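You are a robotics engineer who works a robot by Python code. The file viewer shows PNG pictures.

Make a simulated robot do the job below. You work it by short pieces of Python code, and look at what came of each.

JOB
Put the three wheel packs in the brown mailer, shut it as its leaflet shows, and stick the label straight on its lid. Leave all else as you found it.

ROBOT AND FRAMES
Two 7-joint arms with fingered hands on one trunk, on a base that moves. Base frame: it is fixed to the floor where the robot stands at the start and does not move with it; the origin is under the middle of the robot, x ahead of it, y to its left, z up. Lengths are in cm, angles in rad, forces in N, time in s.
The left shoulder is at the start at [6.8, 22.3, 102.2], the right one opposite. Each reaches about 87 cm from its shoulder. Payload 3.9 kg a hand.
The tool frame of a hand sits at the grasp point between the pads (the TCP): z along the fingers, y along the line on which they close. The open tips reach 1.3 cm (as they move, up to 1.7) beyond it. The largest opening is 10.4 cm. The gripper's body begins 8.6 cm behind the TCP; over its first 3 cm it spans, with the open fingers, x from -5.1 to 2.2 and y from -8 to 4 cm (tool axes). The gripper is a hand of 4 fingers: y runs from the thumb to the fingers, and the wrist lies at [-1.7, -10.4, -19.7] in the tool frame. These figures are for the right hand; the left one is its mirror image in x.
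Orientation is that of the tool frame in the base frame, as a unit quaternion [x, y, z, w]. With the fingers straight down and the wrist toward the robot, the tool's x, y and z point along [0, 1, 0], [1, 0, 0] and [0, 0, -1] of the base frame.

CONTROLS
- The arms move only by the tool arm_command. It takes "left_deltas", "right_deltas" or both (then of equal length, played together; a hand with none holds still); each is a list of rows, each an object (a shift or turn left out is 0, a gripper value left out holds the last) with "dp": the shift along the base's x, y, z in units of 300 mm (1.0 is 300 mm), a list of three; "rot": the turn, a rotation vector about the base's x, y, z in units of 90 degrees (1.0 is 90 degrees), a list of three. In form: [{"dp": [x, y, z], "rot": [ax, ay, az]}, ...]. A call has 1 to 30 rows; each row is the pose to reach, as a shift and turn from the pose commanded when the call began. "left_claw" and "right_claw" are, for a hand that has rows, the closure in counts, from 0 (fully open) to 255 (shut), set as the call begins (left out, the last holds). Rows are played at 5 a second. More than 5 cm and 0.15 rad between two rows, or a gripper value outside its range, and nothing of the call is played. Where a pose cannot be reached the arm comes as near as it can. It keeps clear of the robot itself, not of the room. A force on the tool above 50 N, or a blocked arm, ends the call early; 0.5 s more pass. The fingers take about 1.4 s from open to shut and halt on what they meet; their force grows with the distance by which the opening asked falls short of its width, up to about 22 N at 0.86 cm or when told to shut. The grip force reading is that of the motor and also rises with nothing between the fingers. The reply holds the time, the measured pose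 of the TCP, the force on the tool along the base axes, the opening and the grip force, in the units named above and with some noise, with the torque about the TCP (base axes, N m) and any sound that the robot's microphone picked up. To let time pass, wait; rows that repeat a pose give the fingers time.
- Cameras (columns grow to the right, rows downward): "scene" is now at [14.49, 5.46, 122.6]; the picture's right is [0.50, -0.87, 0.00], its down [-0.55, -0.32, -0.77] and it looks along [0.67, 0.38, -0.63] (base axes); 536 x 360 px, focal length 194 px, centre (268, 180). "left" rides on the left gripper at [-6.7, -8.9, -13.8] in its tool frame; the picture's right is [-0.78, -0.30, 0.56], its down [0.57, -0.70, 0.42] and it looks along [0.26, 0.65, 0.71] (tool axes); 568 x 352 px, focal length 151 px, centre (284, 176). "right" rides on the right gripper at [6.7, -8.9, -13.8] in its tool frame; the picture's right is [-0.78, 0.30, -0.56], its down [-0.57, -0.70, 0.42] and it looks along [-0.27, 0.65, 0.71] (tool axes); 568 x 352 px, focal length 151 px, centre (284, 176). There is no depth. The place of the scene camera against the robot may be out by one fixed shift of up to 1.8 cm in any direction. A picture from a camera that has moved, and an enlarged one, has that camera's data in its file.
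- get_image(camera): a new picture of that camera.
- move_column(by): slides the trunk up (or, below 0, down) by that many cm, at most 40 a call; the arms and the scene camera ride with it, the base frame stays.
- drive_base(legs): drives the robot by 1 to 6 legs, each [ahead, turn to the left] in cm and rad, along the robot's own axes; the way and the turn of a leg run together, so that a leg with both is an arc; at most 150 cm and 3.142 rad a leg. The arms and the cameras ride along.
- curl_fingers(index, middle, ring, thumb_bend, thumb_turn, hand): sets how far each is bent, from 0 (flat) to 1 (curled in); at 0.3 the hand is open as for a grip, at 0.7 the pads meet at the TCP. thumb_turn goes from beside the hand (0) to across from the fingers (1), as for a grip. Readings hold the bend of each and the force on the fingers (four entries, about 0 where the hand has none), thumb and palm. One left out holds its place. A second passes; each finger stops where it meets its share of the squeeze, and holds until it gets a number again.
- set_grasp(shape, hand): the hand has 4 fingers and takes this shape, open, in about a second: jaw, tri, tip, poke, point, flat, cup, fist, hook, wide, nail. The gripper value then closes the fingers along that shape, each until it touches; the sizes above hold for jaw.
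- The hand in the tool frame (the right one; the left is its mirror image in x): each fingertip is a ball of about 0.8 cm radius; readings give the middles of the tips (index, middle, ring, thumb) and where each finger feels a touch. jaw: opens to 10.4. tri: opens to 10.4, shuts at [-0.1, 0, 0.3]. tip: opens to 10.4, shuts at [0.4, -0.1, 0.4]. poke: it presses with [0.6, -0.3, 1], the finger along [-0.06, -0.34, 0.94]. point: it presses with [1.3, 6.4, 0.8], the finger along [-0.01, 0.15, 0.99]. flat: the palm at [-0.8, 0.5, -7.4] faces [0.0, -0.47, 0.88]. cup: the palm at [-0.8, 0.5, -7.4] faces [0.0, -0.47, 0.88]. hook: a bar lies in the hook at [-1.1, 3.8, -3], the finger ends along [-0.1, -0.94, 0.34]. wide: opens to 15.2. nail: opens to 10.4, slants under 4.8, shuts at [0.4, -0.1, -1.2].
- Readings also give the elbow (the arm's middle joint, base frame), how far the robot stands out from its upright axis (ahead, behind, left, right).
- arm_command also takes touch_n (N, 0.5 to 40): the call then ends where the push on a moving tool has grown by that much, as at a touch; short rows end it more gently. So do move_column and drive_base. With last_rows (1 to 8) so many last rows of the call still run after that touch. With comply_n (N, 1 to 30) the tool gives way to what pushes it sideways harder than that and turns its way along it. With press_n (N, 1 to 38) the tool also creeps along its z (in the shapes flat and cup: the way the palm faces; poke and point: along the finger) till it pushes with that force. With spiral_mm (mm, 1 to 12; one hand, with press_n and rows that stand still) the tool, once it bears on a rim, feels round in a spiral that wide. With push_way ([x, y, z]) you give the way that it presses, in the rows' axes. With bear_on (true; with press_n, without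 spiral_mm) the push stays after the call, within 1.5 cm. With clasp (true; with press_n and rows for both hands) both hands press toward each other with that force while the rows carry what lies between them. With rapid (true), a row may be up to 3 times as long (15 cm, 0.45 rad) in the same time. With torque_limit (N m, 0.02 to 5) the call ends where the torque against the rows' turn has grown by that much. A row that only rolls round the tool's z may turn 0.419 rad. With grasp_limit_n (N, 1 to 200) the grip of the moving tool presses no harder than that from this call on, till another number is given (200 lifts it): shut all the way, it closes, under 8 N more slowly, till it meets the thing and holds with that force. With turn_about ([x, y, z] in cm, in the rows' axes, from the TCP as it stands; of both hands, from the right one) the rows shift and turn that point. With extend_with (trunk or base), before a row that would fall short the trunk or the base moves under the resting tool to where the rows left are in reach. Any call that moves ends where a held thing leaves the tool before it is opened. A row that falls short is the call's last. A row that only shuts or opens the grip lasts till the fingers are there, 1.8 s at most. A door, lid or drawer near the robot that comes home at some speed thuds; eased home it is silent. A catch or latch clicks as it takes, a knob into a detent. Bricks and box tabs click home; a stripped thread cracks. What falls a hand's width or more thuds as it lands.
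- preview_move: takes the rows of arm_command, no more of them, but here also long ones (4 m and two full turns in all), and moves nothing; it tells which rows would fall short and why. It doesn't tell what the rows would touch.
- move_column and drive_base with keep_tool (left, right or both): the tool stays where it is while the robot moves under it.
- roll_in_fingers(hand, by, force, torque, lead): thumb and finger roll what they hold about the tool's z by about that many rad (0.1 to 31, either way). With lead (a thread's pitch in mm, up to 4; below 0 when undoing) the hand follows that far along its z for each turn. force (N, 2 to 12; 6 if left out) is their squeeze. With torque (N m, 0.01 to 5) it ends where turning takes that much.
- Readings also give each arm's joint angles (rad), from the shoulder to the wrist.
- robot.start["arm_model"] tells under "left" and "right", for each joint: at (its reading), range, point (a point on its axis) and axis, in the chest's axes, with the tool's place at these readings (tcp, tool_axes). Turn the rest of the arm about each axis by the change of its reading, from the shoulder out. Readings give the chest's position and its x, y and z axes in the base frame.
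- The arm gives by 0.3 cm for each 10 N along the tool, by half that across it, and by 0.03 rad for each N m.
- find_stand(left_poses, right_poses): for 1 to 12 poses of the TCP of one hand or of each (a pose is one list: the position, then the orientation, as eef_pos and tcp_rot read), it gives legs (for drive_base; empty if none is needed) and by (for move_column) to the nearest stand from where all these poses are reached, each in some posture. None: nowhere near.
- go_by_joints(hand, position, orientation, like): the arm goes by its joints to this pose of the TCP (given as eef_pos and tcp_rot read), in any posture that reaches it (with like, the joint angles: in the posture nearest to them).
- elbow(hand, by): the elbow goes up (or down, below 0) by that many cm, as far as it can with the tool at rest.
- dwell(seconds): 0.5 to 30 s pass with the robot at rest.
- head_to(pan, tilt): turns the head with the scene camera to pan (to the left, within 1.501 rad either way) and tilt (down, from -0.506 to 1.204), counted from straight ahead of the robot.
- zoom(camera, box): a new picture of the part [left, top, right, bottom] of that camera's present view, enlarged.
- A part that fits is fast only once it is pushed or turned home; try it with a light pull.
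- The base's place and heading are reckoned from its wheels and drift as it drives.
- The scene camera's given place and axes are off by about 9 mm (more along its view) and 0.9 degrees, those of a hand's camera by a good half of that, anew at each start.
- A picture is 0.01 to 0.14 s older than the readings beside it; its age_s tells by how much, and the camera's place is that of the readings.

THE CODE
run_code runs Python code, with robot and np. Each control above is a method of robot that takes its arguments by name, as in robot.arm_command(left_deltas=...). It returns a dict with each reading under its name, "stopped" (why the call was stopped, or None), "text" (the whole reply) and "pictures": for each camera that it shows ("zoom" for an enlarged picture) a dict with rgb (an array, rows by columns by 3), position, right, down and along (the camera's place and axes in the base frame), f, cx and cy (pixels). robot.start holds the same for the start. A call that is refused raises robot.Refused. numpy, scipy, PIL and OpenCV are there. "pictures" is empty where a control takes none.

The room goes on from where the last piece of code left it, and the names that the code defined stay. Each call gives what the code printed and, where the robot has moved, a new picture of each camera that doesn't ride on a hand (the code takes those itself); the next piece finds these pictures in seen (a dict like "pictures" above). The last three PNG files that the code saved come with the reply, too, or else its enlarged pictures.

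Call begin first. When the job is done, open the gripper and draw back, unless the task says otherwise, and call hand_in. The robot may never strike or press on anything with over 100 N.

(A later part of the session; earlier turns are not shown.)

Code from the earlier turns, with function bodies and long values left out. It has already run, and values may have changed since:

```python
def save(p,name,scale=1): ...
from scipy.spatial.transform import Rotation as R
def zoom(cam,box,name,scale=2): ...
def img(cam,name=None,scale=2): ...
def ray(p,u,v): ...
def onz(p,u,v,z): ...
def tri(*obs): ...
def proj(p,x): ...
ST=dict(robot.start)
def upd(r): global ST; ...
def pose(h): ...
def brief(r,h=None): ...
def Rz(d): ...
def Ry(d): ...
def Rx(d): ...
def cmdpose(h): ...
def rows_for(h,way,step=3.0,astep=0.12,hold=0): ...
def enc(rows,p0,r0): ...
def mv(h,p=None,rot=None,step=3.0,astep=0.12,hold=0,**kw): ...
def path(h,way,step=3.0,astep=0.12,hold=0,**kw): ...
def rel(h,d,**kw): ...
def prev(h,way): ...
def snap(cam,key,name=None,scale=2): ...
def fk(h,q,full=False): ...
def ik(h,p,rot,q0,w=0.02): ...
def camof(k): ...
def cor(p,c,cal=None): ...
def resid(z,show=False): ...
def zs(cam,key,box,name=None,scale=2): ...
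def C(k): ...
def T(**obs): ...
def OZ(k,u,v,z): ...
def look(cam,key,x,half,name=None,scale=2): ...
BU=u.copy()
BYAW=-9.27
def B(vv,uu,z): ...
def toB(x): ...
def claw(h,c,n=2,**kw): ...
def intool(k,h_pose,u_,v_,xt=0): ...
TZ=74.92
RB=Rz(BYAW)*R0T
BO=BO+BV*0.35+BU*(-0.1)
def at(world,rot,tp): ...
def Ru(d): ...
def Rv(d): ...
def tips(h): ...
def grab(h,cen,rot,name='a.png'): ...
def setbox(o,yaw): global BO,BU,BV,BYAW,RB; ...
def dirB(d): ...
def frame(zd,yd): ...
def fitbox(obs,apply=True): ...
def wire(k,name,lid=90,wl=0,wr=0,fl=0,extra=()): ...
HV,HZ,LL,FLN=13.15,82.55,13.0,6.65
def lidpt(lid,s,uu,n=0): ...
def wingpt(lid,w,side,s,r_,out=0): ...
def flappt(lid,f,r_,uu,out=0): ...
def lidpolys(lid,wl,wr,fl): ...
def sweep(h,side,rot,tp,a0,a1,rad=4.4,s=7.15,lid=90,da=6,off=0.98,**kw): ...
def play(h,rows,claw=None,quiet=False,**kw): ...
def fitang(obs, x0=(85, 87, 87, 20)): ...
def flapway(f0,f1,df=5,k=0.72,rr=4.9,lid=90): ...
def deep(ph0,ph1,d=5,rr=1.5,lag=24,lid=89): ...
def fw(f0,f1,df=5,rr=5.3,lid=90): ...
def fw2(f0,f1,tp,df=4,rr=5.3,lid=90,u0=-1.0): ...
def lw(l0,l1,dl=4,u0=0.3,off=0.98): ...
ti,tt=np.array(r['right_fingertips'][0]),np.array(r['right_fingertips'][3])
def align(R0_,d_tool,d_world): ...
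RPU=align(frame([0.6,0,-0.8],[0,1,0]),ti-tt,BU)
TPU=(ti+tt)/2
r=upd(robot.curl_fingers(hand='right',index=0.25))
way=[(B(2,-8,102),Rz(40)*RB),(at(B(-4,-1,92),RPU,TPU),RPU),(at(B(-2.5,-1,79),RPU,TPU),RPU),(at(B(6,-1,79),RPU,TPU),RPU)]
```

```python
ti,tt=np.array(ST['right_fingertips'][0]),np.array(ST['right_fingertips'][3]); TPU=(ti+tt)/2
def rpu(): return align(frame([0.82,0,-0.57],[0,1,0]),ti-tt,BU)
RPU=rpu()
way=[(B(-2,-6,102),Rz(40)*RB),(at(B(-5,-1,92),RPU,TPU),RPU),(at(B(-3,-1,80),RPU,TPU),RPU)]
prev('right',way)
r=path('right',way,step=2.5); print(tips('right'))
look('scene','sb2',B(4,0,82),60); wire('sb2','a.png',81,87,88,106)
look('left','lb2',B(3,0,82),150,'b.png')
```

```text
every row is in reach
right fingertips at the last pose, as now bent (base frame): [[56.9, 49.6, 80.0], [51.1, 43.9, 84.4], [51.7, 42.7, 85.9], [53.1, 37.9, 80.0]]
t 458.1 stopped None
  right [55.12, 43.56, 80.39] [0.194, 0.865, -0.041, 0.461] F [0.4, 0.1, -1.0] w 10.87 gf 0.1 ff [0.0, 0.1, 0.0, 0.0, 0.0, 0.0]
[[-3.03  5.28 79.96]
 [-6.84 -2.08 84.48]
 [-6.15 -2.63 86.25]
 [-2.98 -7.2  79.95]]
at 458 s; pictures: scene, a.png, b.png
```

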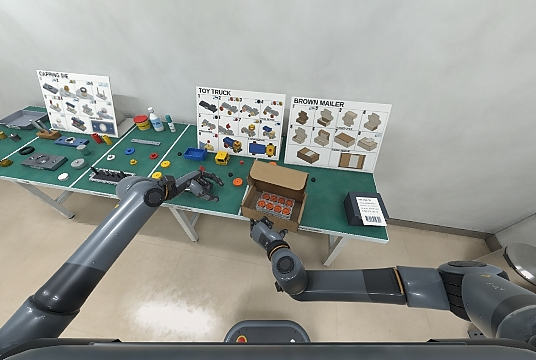

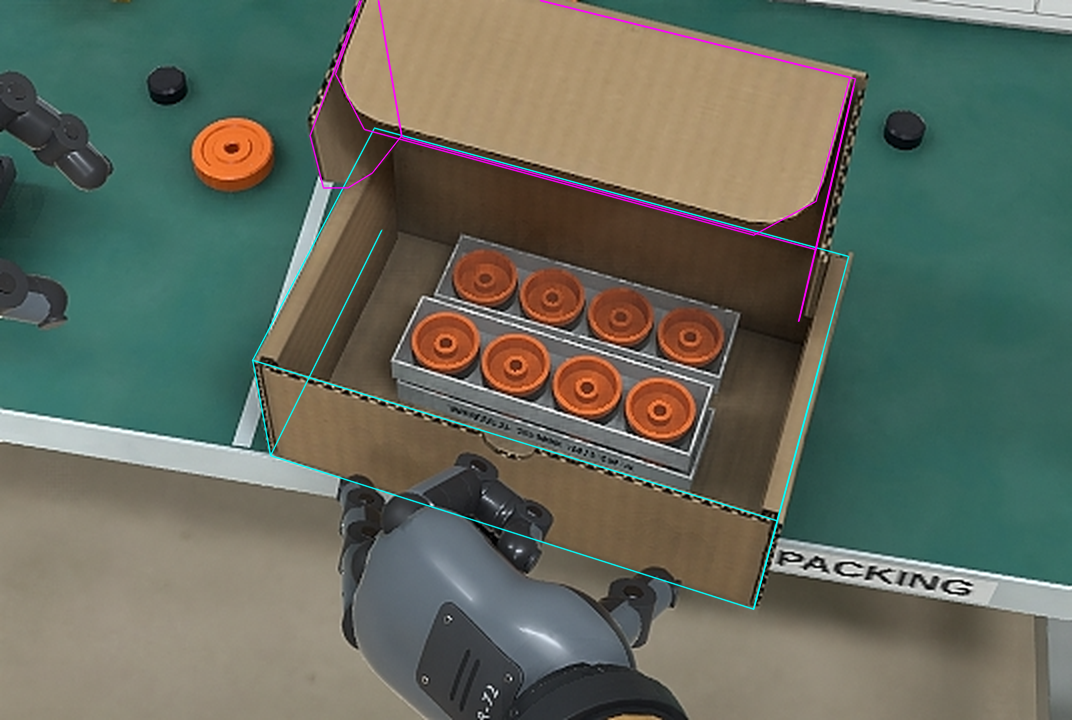

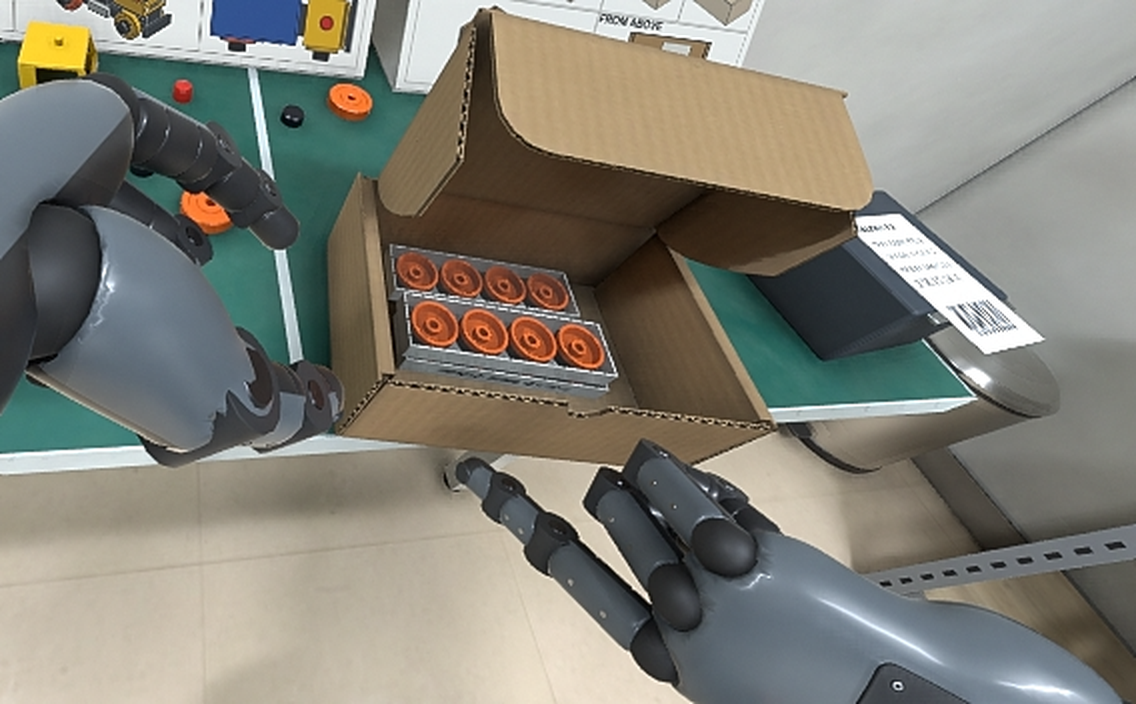

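```python
a0=(at(B(-1.1,-1,80),RPU,TPU),RPU)
setbox([64.6,42.2],-8.5); RPU=rpu()
a1=(at(B(-1.0,-1,80),RPU,TPU),RPU)
r=path('right',[a0,a1],step=0.5,astep=0.02,touch_n=5,hold=1); print(tips('right'))
r=rel('right',dirB([-3,0,1]),step=1)
look('scene','sb2',B(6,0,84),60); wire('sb2','a.png',81,87,88,106)
look('left','lb2',B(6,0,84),150,'b.png')
```

```text
t 462.2 stopped None
  right [63.62, 41.18, 80.64] [0.121, 0.877, -0.005, 0.465] F [-0.4, 1.0, 0.4] w 11.16 gf 0.2 ff [0.0, 0.0, 0.0, 0.0, 0.1, 0.1]
[[-1.09  5.56 80.25]
 [-4.9  -2.   84.72]
 [-4.22 -2.54 86.49]
 [-1.03 -7.02 80.15]]
t 463.4 stopped None
  right [60.67, 41.47, 81.52] [0.122, 0.877, -0.005, 0.464] F [0.1, 0.4, 0.1] w 11.15 gf 0.0 ff [0.0, 0.0, 0.0, 0.1, 0.0, 0.0]
at 463 s; pictures: scene, a.png, b.png
```

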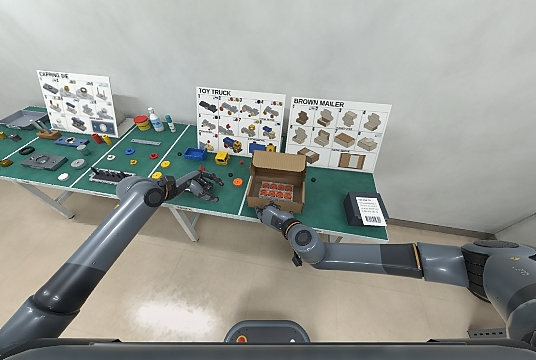

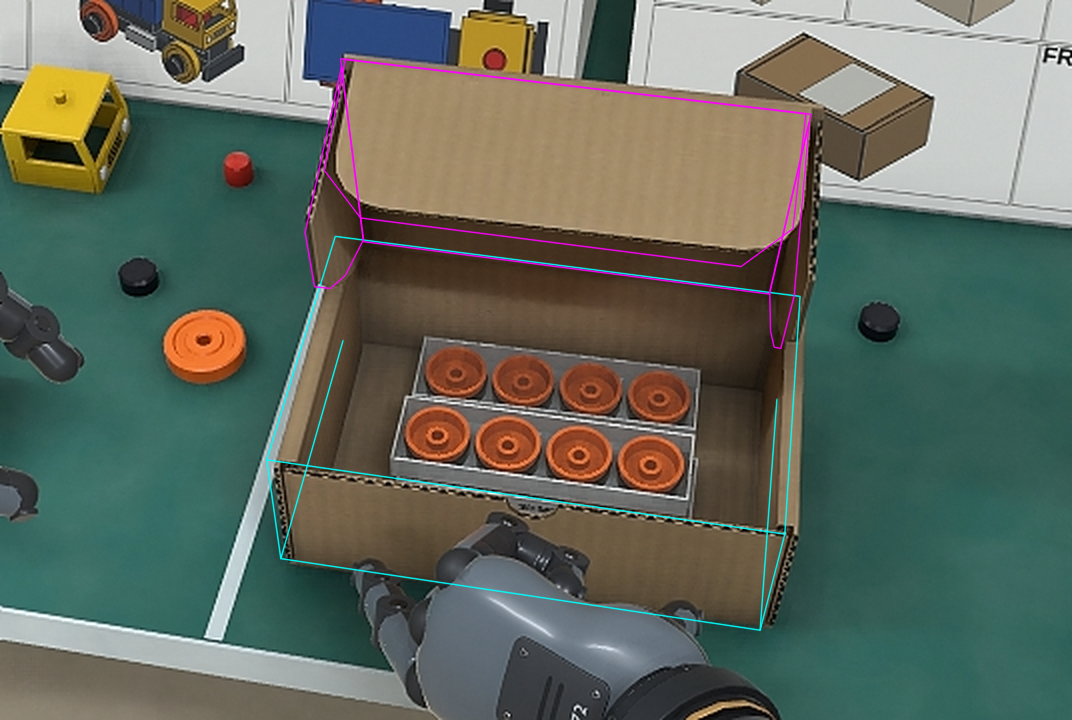

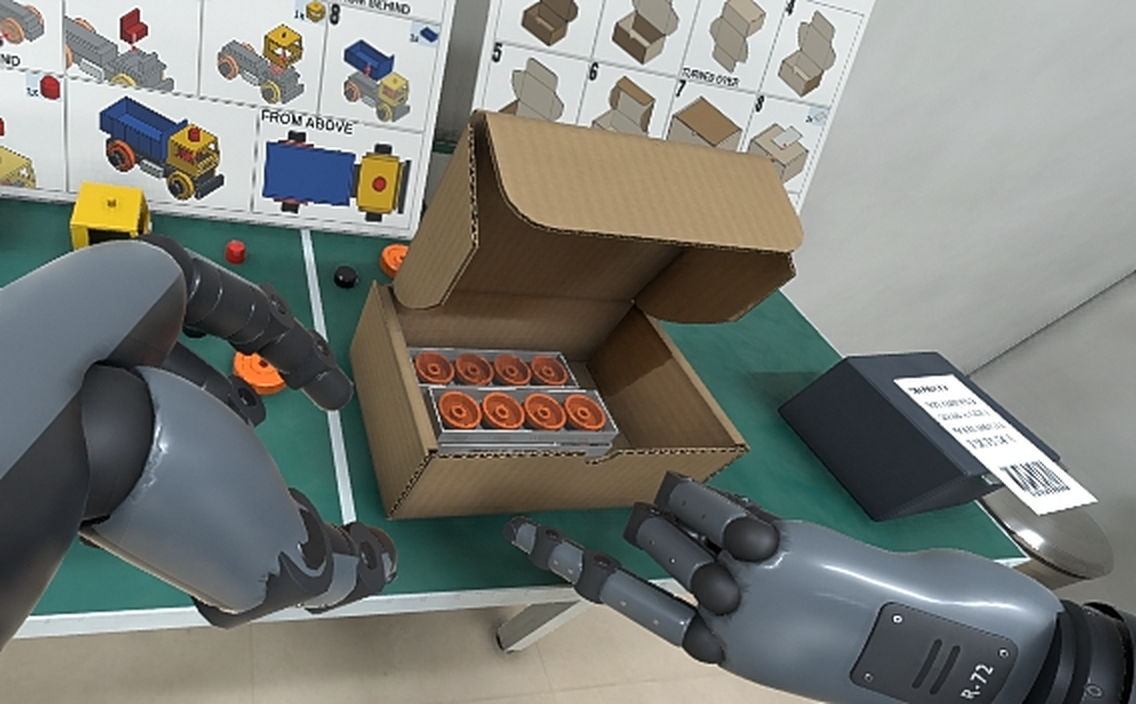

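```python
fitbox([('sb2','FLt',(274,462)),('sb2','FRt',(798,529)),('sb2','FLb',(288,560)),('sb2','FRb',(773,625)),('lb2','FRt',(750,448)),('lb2','FLb',(390,519)),('lb2','BLt',(375,281))])
z=fitang([('lb2','cL',(481,112)),('lb2','wL',(475,246)),('lb2','wR',(794,274)),('lb2','fe',(650,236)),('sb2','fe',(560,229)),('sb2','cL',(347,56)),('sb2','cR',(821,109)),('sb2','wL',(309,222)),('sb2','wR',(809,290))],x0=(82,87,87,105))
RPU=rpu()
r=mv('right',at(B(-1.15,-1,80.3),RPU,TPU),RPU,step=0.7,touch_n=3); print(tips('right'))
r=rel('left',[0,3,8],step=3)
r=upd(robot.set_grasp(shape='tri',hand='left')); r=claw('left',215,n=5,grasp_limit_n=13); print(r['left_fingertips'])
RL=Ru(0)*Rz(-90)*RB; tl=np.array(r['left_fingertips'][0])
def lw(l0,l1,dl=4,u0=1.5,off=0.98,s0=11.7,ks=0.035):
    return [(at(B(*lidpt(l,s0-(84-l)*ks,u0,-off)),RL,tl),RL) for l in np.linspace(l0,l1,int(abs(l0-l1)/dl)+1)]
way=[(B(6,16,104),Rz(-70)*RB),(lw(88,88)[0][0]+[0,0,6],RL)]
prev('left',way+lw(88,0,20))
```

```text
box [64.62 41.74 -7.29] res [0.1  0.1  0.11 0.12 0.17 0.14 0.12]
lid,wl,wr,fl [ 82.5  83.8  86.9 101.6] maxres 0.26
t 465.1 stopped None
  right [63.62, 40.89, 80.8] [0.11, 0.879, 0.001, 0.464] F [-0.8, -1.1, -0.5] w 11.18 gf 0.3 ff [0.0, 0.0, 0.1, 0.0, 0.3, 0.0]
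  >> right_touch: [-, -, -, [-0.8, -5.89, 0.79]]
[[-1.19  5.74 80.41]
 [-4.95 -1.84 84.88]
 [-4.27 -2.37 86.66]
 [-1.07 -6.96 80.37]]
t 466.2 stopped None
  left [61.17, 63.82, 98.86] [0.632, 0.661, -0.308, 0.262] F [0.0, 0.3, -0.7] w 4.51 gf 0.0 ff [0.0, 0.0, 0.0, 0.0, 0.0, 0.1]
t 469.4 stopped None
  left [61.11, 63.7, 98.63] [0.632, 0.66, -0.308, 0.263] F [1.1, -0.2, 0.3] w 1.48 gf 0.0 ff [0.0, 0.1, 0.0, 0.0, 0.0, 0.0]
[[-0.83, 1.57, 0.44], [1.09, 1.57, 0.47], [2.96, -0.71, -5.39], [0.0, -1.72, 0.34]]
left hand would fall short: row 2, 3 (row 2: the arm is stretched; short by 0.8 cm and 0.017 rad; another posture of the arm reaches the last pose; with extend_with the robot looks for a place from which the rows are in reach)
left fingertips at the last pose, as now bent (base frame): [[69.3, 42.9, 83.5], [71.2, 42.7, 83.5], [73.3, 44.7, 89.3], [70.5, 46.1, 83.6]]
at 469 s; pictures: scene
```

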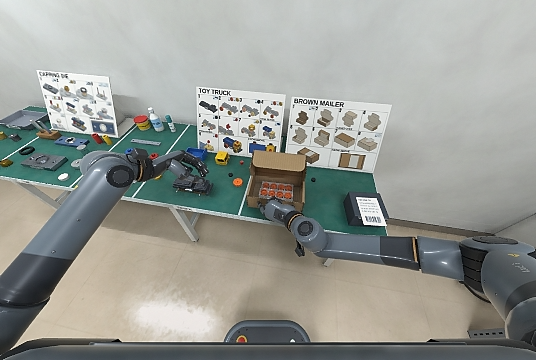

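```python
r=upd(robot.set_grasp(shape='poke',hand='left')); r=upd(robot.dwell(seconds=1)); print(r['left_fingertips'])
RL=Ru(-5)*Rz(-50)*RB; tl=np.array(r['left_fingertips'][0])
way=[(B(6,16,103),RL),(lw(88,88)[0][0]+[0,0,5],RL)]
prev('left',way+lw(88,0,20))
r=path('left',way,step=2.5)
if not r['stopped']:
    tl=np.array(ST['left_fingertips'][0])
    r=mv('left',lw(88,88)[0][0],RL,step=0.8,touch_n=3)
if not r['stopped']:
    r=path('left',lw(84,68),step=1,touch_n=8,hold=2); print(tips('left')); brief(r,'right')
look('left','lb2',B(5,0,85),170); wire('lb2','b.png',68,87,88,101)
look('right','rb3',B(6,0,87),200); wire('rb3','c.png',68,87,88,101)
look('scene','sb2',B(6,0,84),60); wire('sb2','a.png',68,87,88,101)
```

```text
[[-0.64, 0.04, 0.34], [1.11, -0.31, -4.6], [3.02, -0.69, -5.36], [-0.54, -0.31, -4.03]]
every row is in reach
left fingertips at the last pose, as now bent (base frame): [[69.2, 43.0, 83.5], [70.1, 44.2, 88.5], [71.4, 45.6, 89.4], [68.7, 43.3, 87.8]]
t 476.4 stopped None
  left [79.16, 41.82, 99.84] [0.959, 0.28, 0.039, 0.018] F [-0.2, -0.2, -0.4] w 0.0 gf 0.1 ff [0.1, 0.0, 0.0, 0.1, 0.0, 0.1]
t 478.8 stopped None
  left [78.85, 42.42, 94.71] [0.959, 0.28, 0.039, 0.018] F [0.0, -1.9, -0.1] w 0.0 gf 0.0 ff [0.0, 0.1, 0.0, 0.0, 0.0, 0.0]
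t 481.3 stopped None
  left [75.02, 42.1, 93.45] [0.958, 0.284, 0.04, 0.017] F [1.1, 0.3, 0.3] w 0.0 gf 0.1 ff [1.5, 0.1, 0.0, 0.0, 0.1, 0.1]
  >> left_touch: [[-1.16, -0.39, 0.53], -, -, -]
  >> right_touch: [[0.89, 6.35, 0.57], -, -, -]
[[ 9.84  1.23 93.07]
 [10.51  2.62 98.09]
 [11.65  4.15 98.95]
 [ 9.31  1.56 97.41]]
t 481.3 stopped None
  right [63.58, 40.92, 80.82] [0.11, 0.879, 0.001, 0.464] F [-2.0, 1.1, 0.7] w 11.2 gf 0.5 ff [1.3, 0.0, 0.0, 0.1, 0.2, 0.0]
  >> left_touch: [[-1.16, -0.39, 0.53], -, -, -]
  >> right_touch: [[0.89, 6.35, 0.57], -, -, -]
at 481 s; pictures: scene, b.png, c.png, a.png
```

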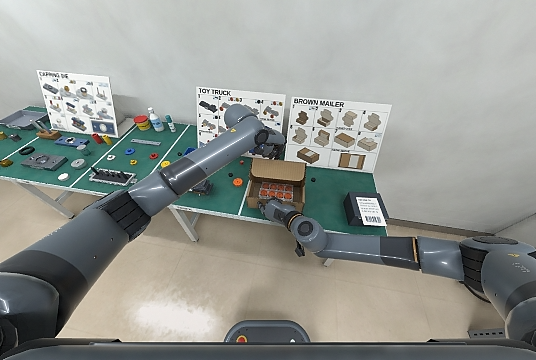

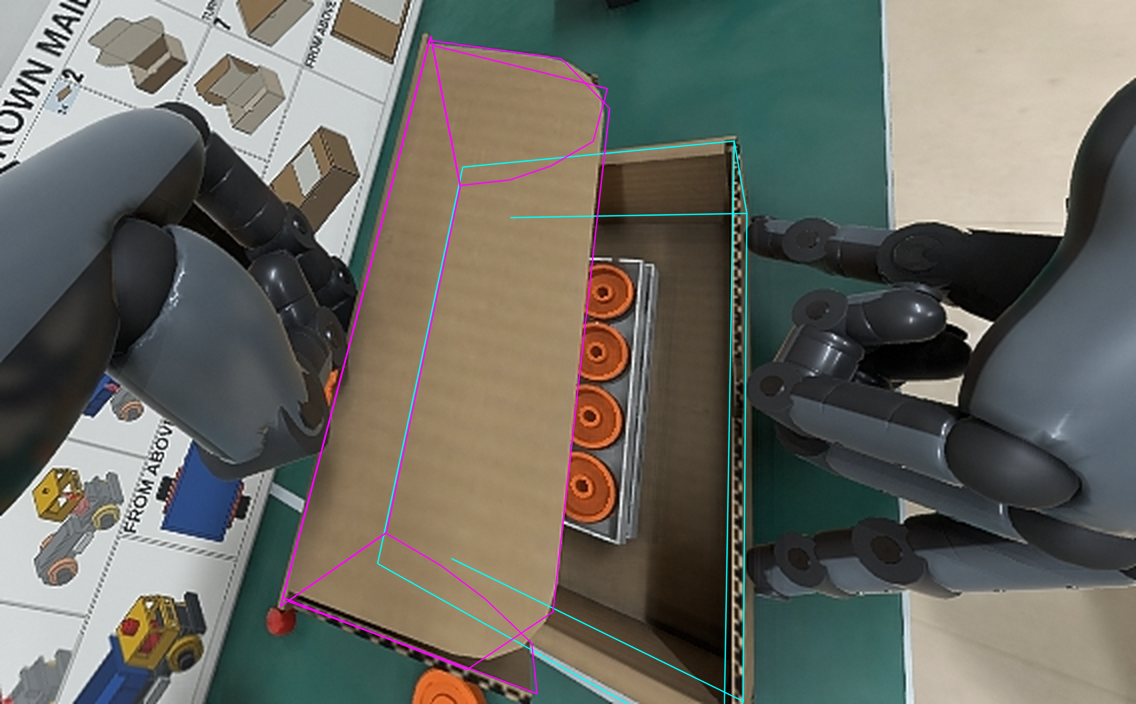

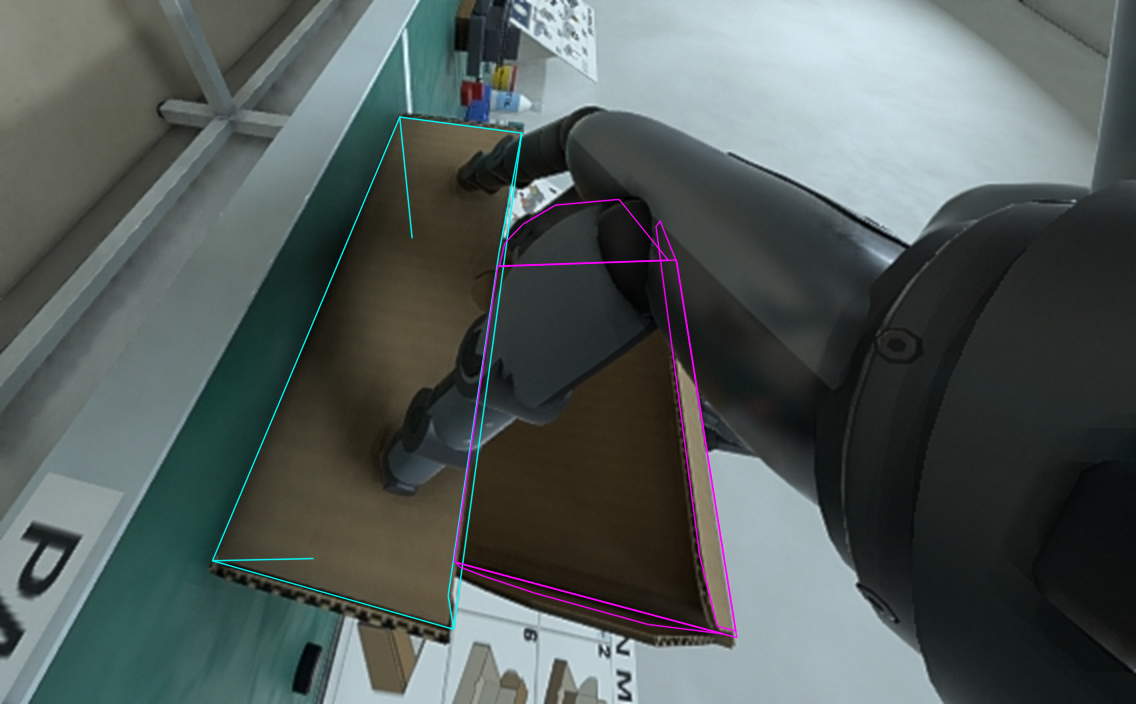

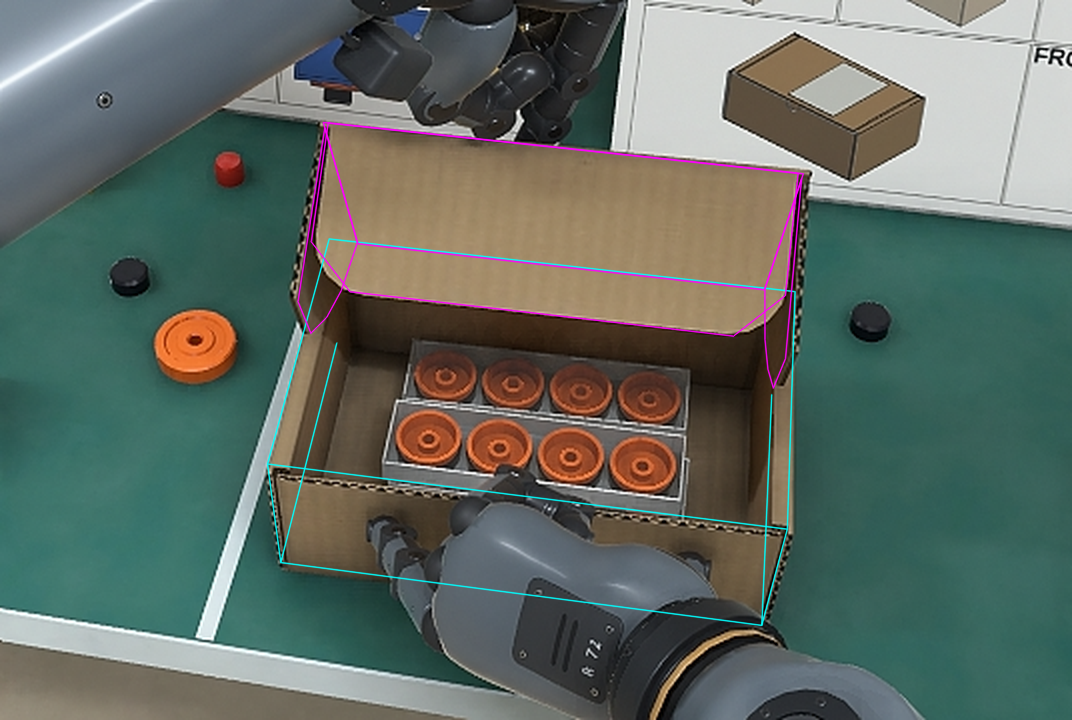

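```python
r=path('left',lw(65,50),step=1,touch_n=6,hold=2); print(tips('left')); brief(r,'right')
look('left','lb2',B(5,0,85),190); wire('lb2','b.png',50,87,88,101)
look('scene','sb2',B(6,0,84),50,'a.png')
```

```text
t 483.6 stopped None
  left [72.3, 42.65, 91.82] [0.959, 0.281, 0.039, 0.018] F [1.6, -0.6, 1.1] w 0.0 gf 0.0 ff [2.3, 0.1, 0.0, 0.0, 0.0, 0.0]
  >> left_touch: [[-1.02, -0.45, 0.89], -, -, -]
  >> right_touch: [[0.89, 6.51, 0.47], -, -, -]
[[ 6.69  1.89 91.65]
 [ 7.75  2.83 96.46]
 [ 8.9   4.35 97.32]
 [ 6.54  1.77 95.78]]
t 483.6 stopped None
  right [63.53, 41.09, 80.75] [0.108, 0.879, 0.003, 0.465] F [-2.7, 1.5, 0.6] w 11.4 gf 1.5 ff [2.5, 0.0, 0.0, 0.0, 0.1, 0.1]
  >> left_touch: [[-1.02, -0.45, 0.89], -, -, -]
  >> right_touch: [[0.89, 6.51, 0.47], -, -, -]
at 484 s; pictures: scene, b.png, a.png
```

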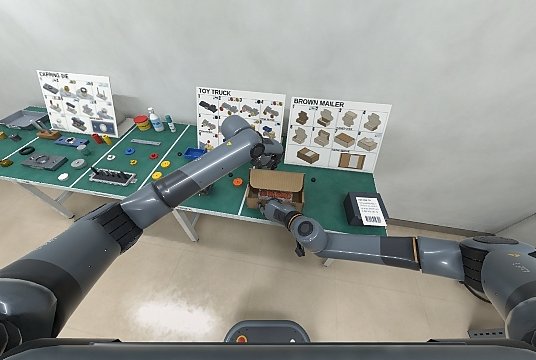

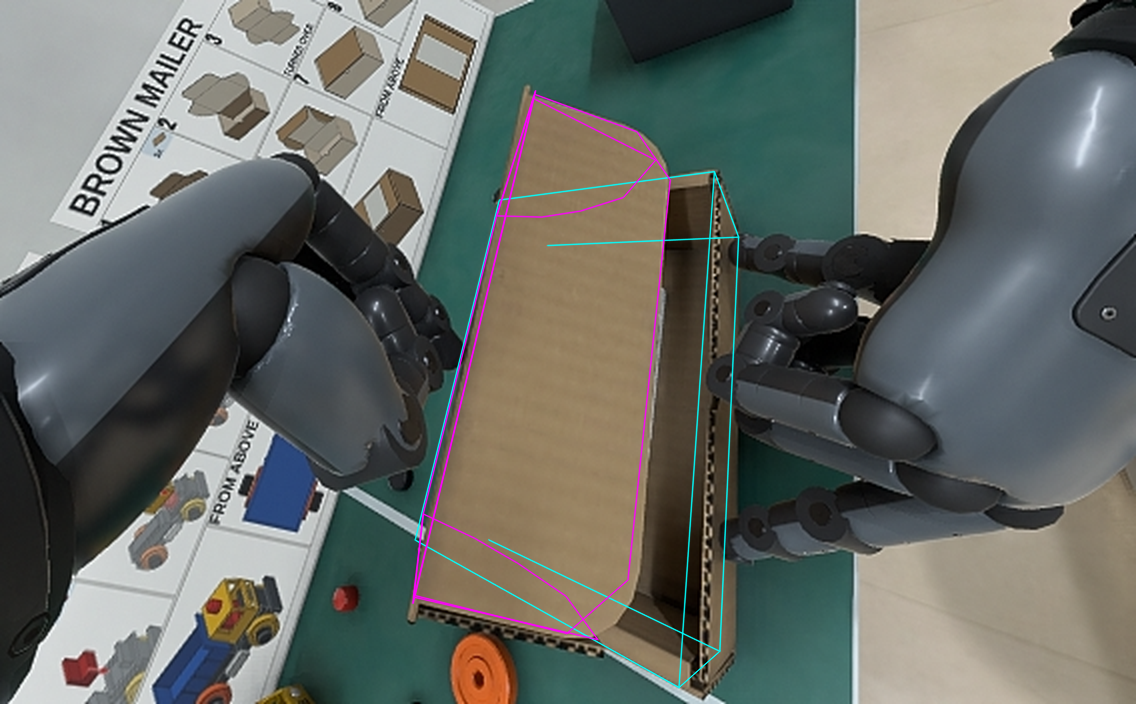

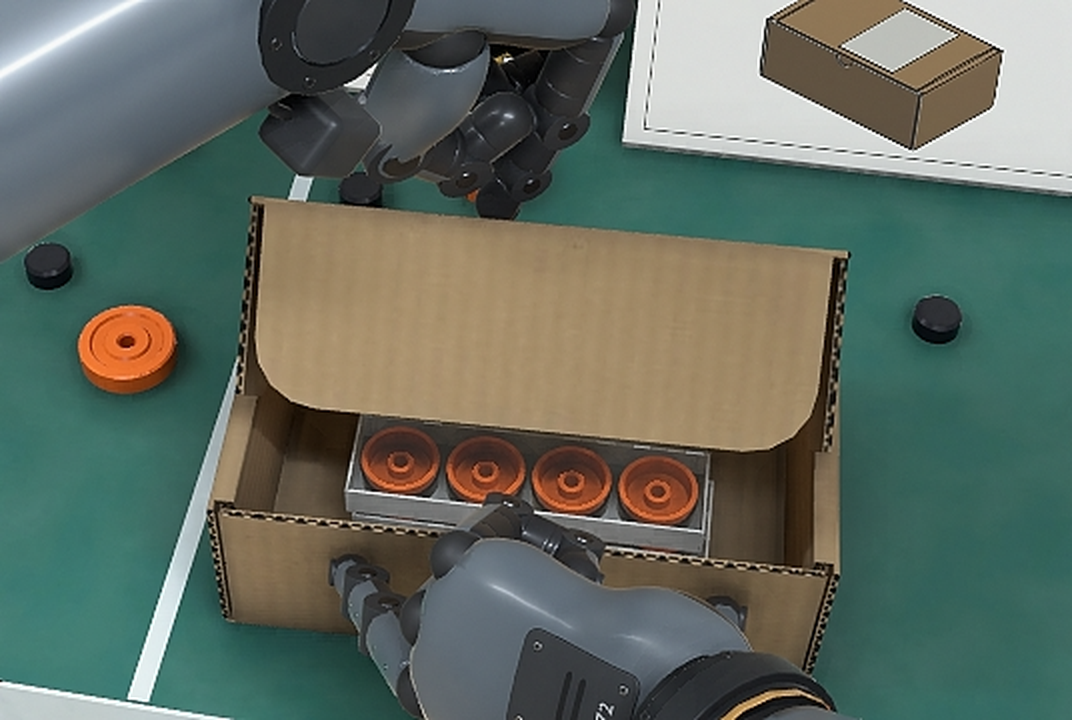

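```python
fitbox([('sb2','FLt',(208,502)),('sb2','FRt',(840,570)),('sb2','FLb',(226,621)),('lb2','FRt',(719,171)),('lb2','FLt',(697,697)),('lb2','FLb',(735,657))])
z=fitang([('lb2','cL',(414,613)),('lb2','cR',(528,90)),('lb2','fe',(654,370)),('sb2','fe',(560,433)),('sb2','cL',(253,199)),('sb2','cR',(847,254))],x0=(50,87,87,101))
tl=np.array(ST['left_fingertips'][0]); print(tips('left')[0],lidpt(z[0],10.5,1.5,-0.98))
r=path('left',lw(48,41,3,u0=1.5),step=1,touch_n=6,hold=2); print(tips('left')); brief(r,'right')
look('left','lb2',B(2,0,85),150); wire('lb2','b.png',41,87,88,z[3])
look('scene','sb2',B(6,0,84),50,'a.png')
```

```text
box [64.25 41.77 -6.16] res [0.08 0.12 0.01 0.07 0.01 0.04]
lid,wl,wr,fl [ 51.7  87.   87.  100.4] maxres 0.11
[ 7.1   1.77 91.65] [ 7.414  1.5   91.399]
t 485.0 stopped None
  left [71.15, 42.45, 90.18] [0.959, 0.28, 0.04, 0.017] F [1.2, 0.8, 0.9] w 0.0 gf 0.1 ff [2.0, 0.0, 0.0, 0.0, 0.0, 0.0]
  >> left_touch: [[-1.03, -0.81, 0.82], -, -, -]
  >> right_touch: [[0.9, 6.72, 0.52], -, -, -]
[[ 5.8   1.67 90.22]
 [ 7.06  2.36 94.82]
 [ 8.24  3.85 95.68]
 [ 5.83  1.32 94.14]]
t 485.0 stopped None
  right [63.6, 40.91, 80.72] [0.108, 0.879, 0.003, 0.464] F [-2.5, 1.5, 0.9] w 11.4 gf 0.6 ff [2.0, 0.0, 0.1, 0.0, 0.1, 0.0]
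  >> left_touch: [[-1.03, -0.81, 0.82], -, -, -]
  >> right_touch: [[0.9, 6.72, 0.52], -, -, -]
at 485 s; pictures: scene, b.png, a.png
```

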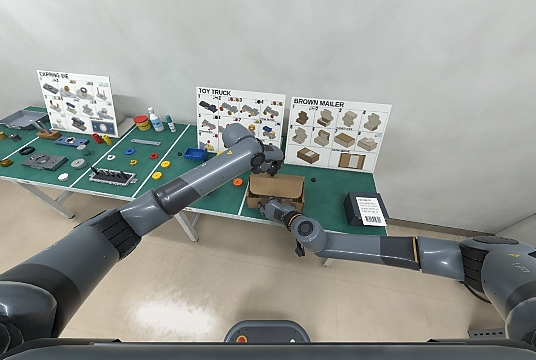

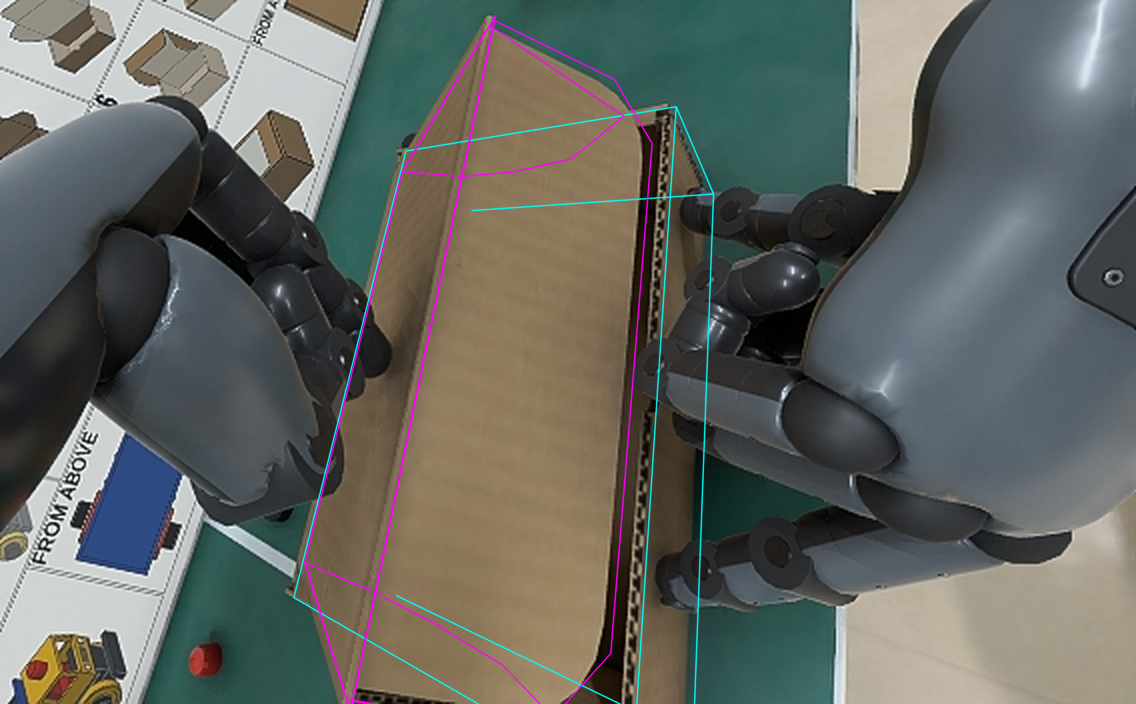

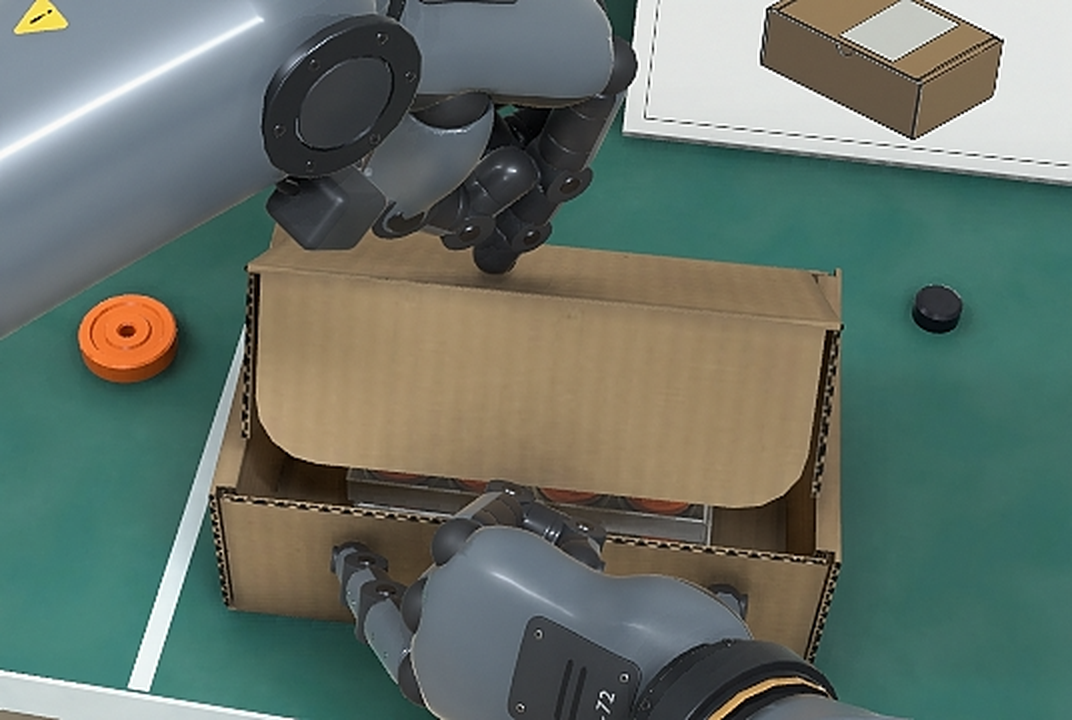

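```python
r=rel('right',dirB([-1.5,0,0]),step=0.5)
r=path('left',lw(39,35,2,u0=1.5),step=1,touch_n=6,hold=1); print(tips('left'))
ti,tt=np.array(ST['right_fingertips'][0]),np.array(ST['right_fingertips'][3]); TPU=(ti+tt)/2; RPU=rpu()
r=mv('right',at(B(-2.2,0,84.7),RPU,TPU),RPU,step=0.8,touch_n=3); print(tips('right'))
look('left','lb2',B(2,0,85),150); wire('lb2','b.png',35,87,88,100)
look('scene','sb2',B(6,0,84),50);  wire('sb2','a.png',35,87,88,100)
```

```text
t 486.1 stopped None
  right [62.08, 41.05, 80.76] [0.11, 0.879, 0.001, 0.464] F [0.7, -0.2, 0.6] w 11.4 gf 0.1 ff [0.1, 0.1, 0.0, 0.0, 0.0, 0.0]
  >> left_touch: [[-0.99, -0.89, 0.75], -, -, -]
t 487.2 stopped None
  left [70.85, 42.73, 89.28] [0.958, 0.283, 0.041, 0.017] F [0.5, -0.1, 1.6] w 0.0 gf 0.1 ff [2.0, 0.0, 0.0, 0.0, 0.0, 0.0]
  >> left_touch: [[-0.92, -0.98, 0.71], -, -, -]
[[ 5.35  2.04 89.41]
 [ 6.72  2.6  93.92]
 [ 7.89  4.1  94.79]
 [ 5.49  1.56 93.24]]
t 489.4 stopped None
  right [62.22, 41.76, 85.0] [0.108, 0.88, 0.007, 0.462] F [-0.4, -1.0, 0.2] w 11.41 gf 0.1 ff [0.0, 0.0, 0.1, 0.0, 0.0, 0.1]
  >> left_touch: [[-1.0, -0.75, 0.83], -, -, -]
[[-2.26  6.28 84.62]
 [-6.07 -1.09 89.09]
 [-5.39 -1.65 90.86]
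 [-2.27 -6.48 84.62]]
at 490 s; pictures: scene, b.png, a.png
```

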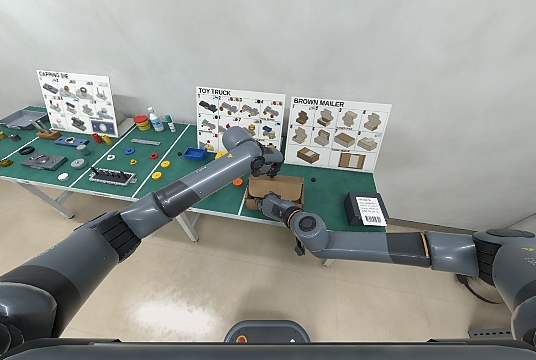

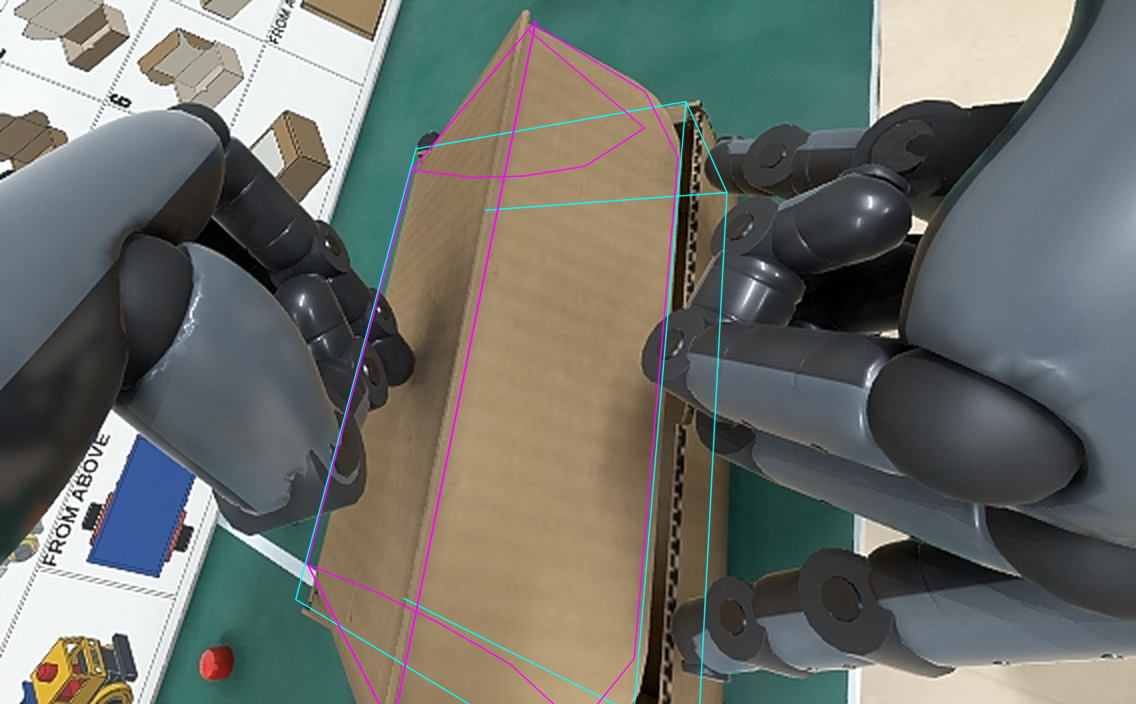

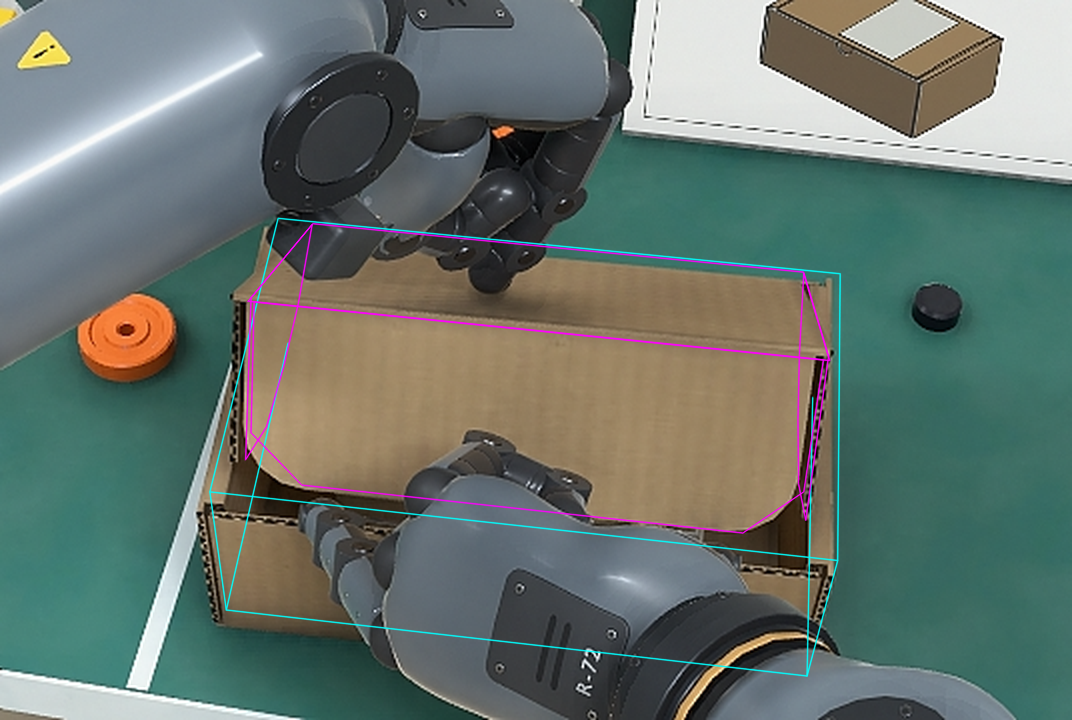

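```python
fitbox([('sb2','FLt',(198,511)),('sb2','FRt',(832,566)),('sb2','FLb',(217,623)),('lb2','FRt',(700,100)),('sb2','BRt',(833,279))])
z=fitang([('lb2','cR',(526,11)),('lb2','fe',(672,270)),('sb2','fe',(640,523)),('sb2','cL',(234,297)),('sb2','cR',(832,352))],x0=(38,87,87,100))
print('tip',flappt(z[0],z[3],FLN,0),tips('left')[0],tips('right'))
```

```text
box [63.7  41.98 -5.36] res [0.15 0.12 0.09 0.11 0.1 ]
lid,wl,wr,fl [ 37.9  87.   87.  100.5] maxres 0.15
tip [-0.171  0.    84.622] [ 6.03  1.67 89.24] [[-1.6   6.16 84.62]
 [-5.52 -1.16 89.09]
 [-4.84 -1.73 90.86]
 [-1.79 -6.61 84.62]]
at 490 s; pictures: none, as the robot has not moved
```

```python
RPU=rpu()
r=mv('right',at(B(-0.95,0,85.0),RPU,TPU),RPU,step=0.4,touch_n=3)
r=rel('left',dirB([-0.25,0,-0.65]),step=0.3,touch_n=5); print(tips('left')[0])
r=mv('right',at(B(0.1,0,84.7),RPU,TPU),RPU,step=0.25,touch_n=7,hold=1); print(tips('right')); brief(r,'left')
look('left','lb2',B(2,0,85),150,'b.png')
look('scene','sb2',B(6,0,84),50);  wire('sb2','a.png',34,87,88,109)
```

```text
t 490.6 stopped None
  right [63.07, 41.85, 85.4] [0.101, 0.88, 0.011, 0.464] F [-1.1, 0.5, 0.7] w 11.39 gf 0.7 ff [0.0, 0.1, 0.0, 0.1, 0.4, 0.0]
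  >> left_touch: [[-1.07, -0.89, 0.77], -, -, -]
  >> right_touch: [-, -, -, [-0.55, -6.26, 0.8]]
t 491.7 stopped None
  left [70.69, 42.67, 88.61] [0.958, 0.283, 0.041, 0.017] F [1.1, -0.8, 1.5] w 0.0 gf 0.1 ff [1.9, 0.0, 0.0, 0.0, 0.0, 0.0]
  >> left_touch: [[-0.97, -0.94, 0.69], -, -, -]
[ 5.74  1.72 88.76]
t 493.2 stopped None
  right [63.9, 42.08, 85.09] [0.102, 0.881, 0.012, 0.462] F [0.2, 0.2, -0.7] w 11.57 gf 0.3 ff [0.7, 0.0, 0.0, 0.1, 0.0, 0.0]
  >> left_touch: [[-0.99, -0.9, 0.8], -, -, -]
  >> right_touch: [[1.15, 6.35, 0.65], -, -, -]
[[ 0.07  6.64 84.73]
 [-3.86 -0.76 89.18]
 [-3.17 -1.32 90.95]
 [-0.35 -6.45 84.74]]
t 493.2 stopped None
  left [70.7, 42.69, 88.56] [0.958, 0.283, 0.041, 0.017] F [0.0, 1.4, 1.9] w 0.0 gf 0.0 ff [2.0, 0.0, 0.0, 0.0, 0.0, 0.0]
  >> left_touch: [[-0.99, -0.9, 0.8], -, -, -]
  >> right_touch: [[1.15, 6.35, 0.65], -, -, -]
at 493 s; pictures: scene, b.png, a.png
```

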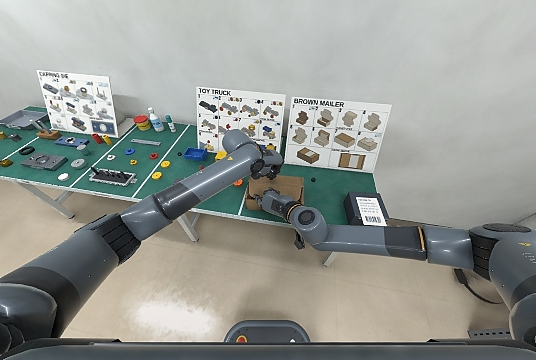

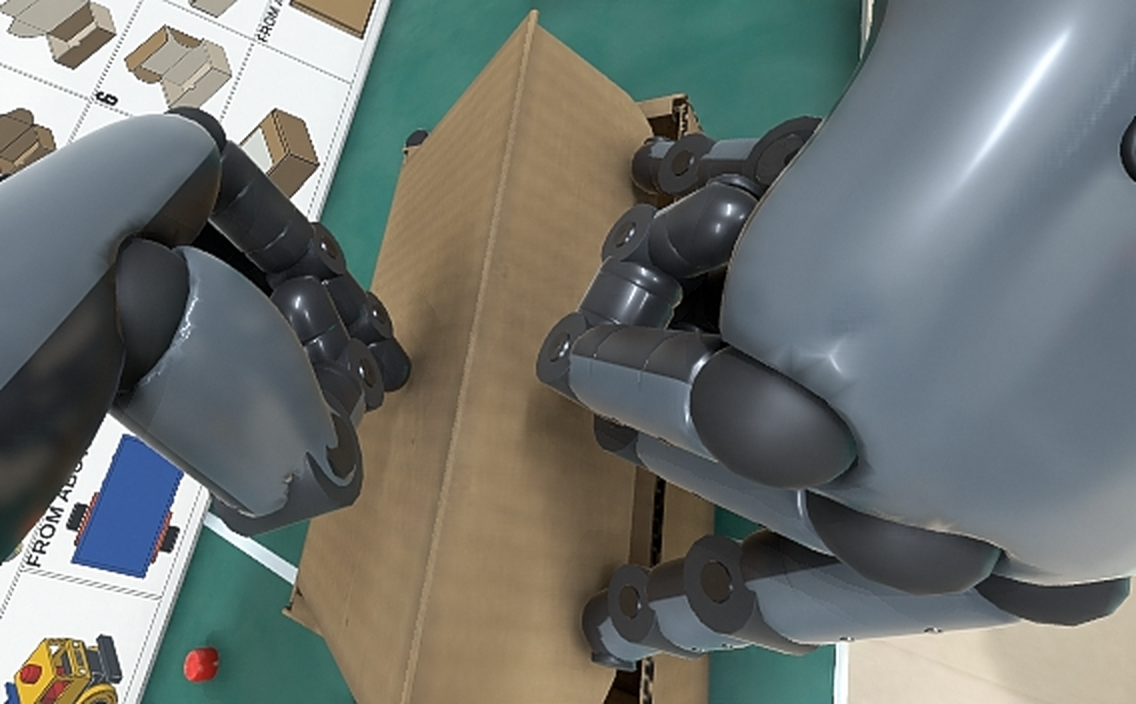

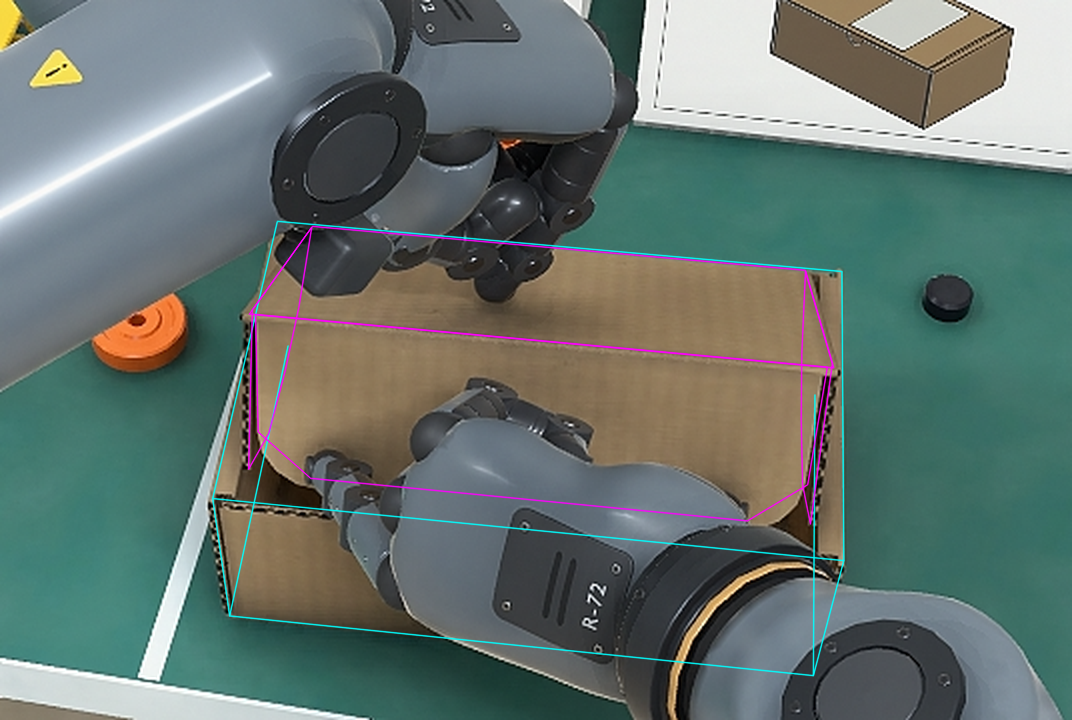

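```python
r=rel('right',dirB([0.15,0,0]),step=0.2)
r=rel('left',dirB([-0.75,0,-1.6]),step=0.25,touch_n=4,hold=1); print(tips('left')[0]); brief(r,'right')
look('left','lb2',B(2,0,84),150,'b.png')
look('scene','sb2',B(6,0,84),50);  wire('sb2','a.png',24,87,88,105)
```

```text
t 493.8 stopped None
  right [64.11, 42.15, 85.18] [0.1, 0.881, 0.013, 0.462] F [-0.8, 0.8, 0.4] w 11.58 gf 0.8 ff [0.8, 0.0, 0.0, 0.1, 0.2, 0.1]
  >> left_touch: [[-1.03, -0.83, 0.8], -, -, -]
  >> right_touch: [[1.16, 6.41, 0.69], -, -, -]
t 496.1 stopped None
  left [69.9, 42.72, 87.13] [0.958, 0.283, 0.041, 0.018] F [1.7, 0.3, 3.4] w 0.0 gf 0.0 ff [3.0, 0.0, 0.1, 0.0, 0.0, 0.0]
  >> left_touch: [[-1.0, -0.93, 0.68], -, -, -]
  >> right_touch: [[1.02, 6.47, 0.61], -, -, [-0.64, -6.58, 0.41]]
[ 5.08  1.64 87.18]
t 496.1 stopped None
  right [64.1, 42.17, 85.15] [0.1, 0.881, 0.012, 0.462] F [-1.6, 0.4, 0.0] w 11.58 gf 1.3 ff [1.3, 0.0, 0.1, 0.0, 0.4, 0.0]
  >> left_touch: [[-1.0, -0.93, 0.68], -, -, -]
  >> right_touch: [[1.02, 6.47, 0.61], -, -, [-0.64, -6.58, 0.41]]
at 496 s; pictures: scene, b.png, a.png
```

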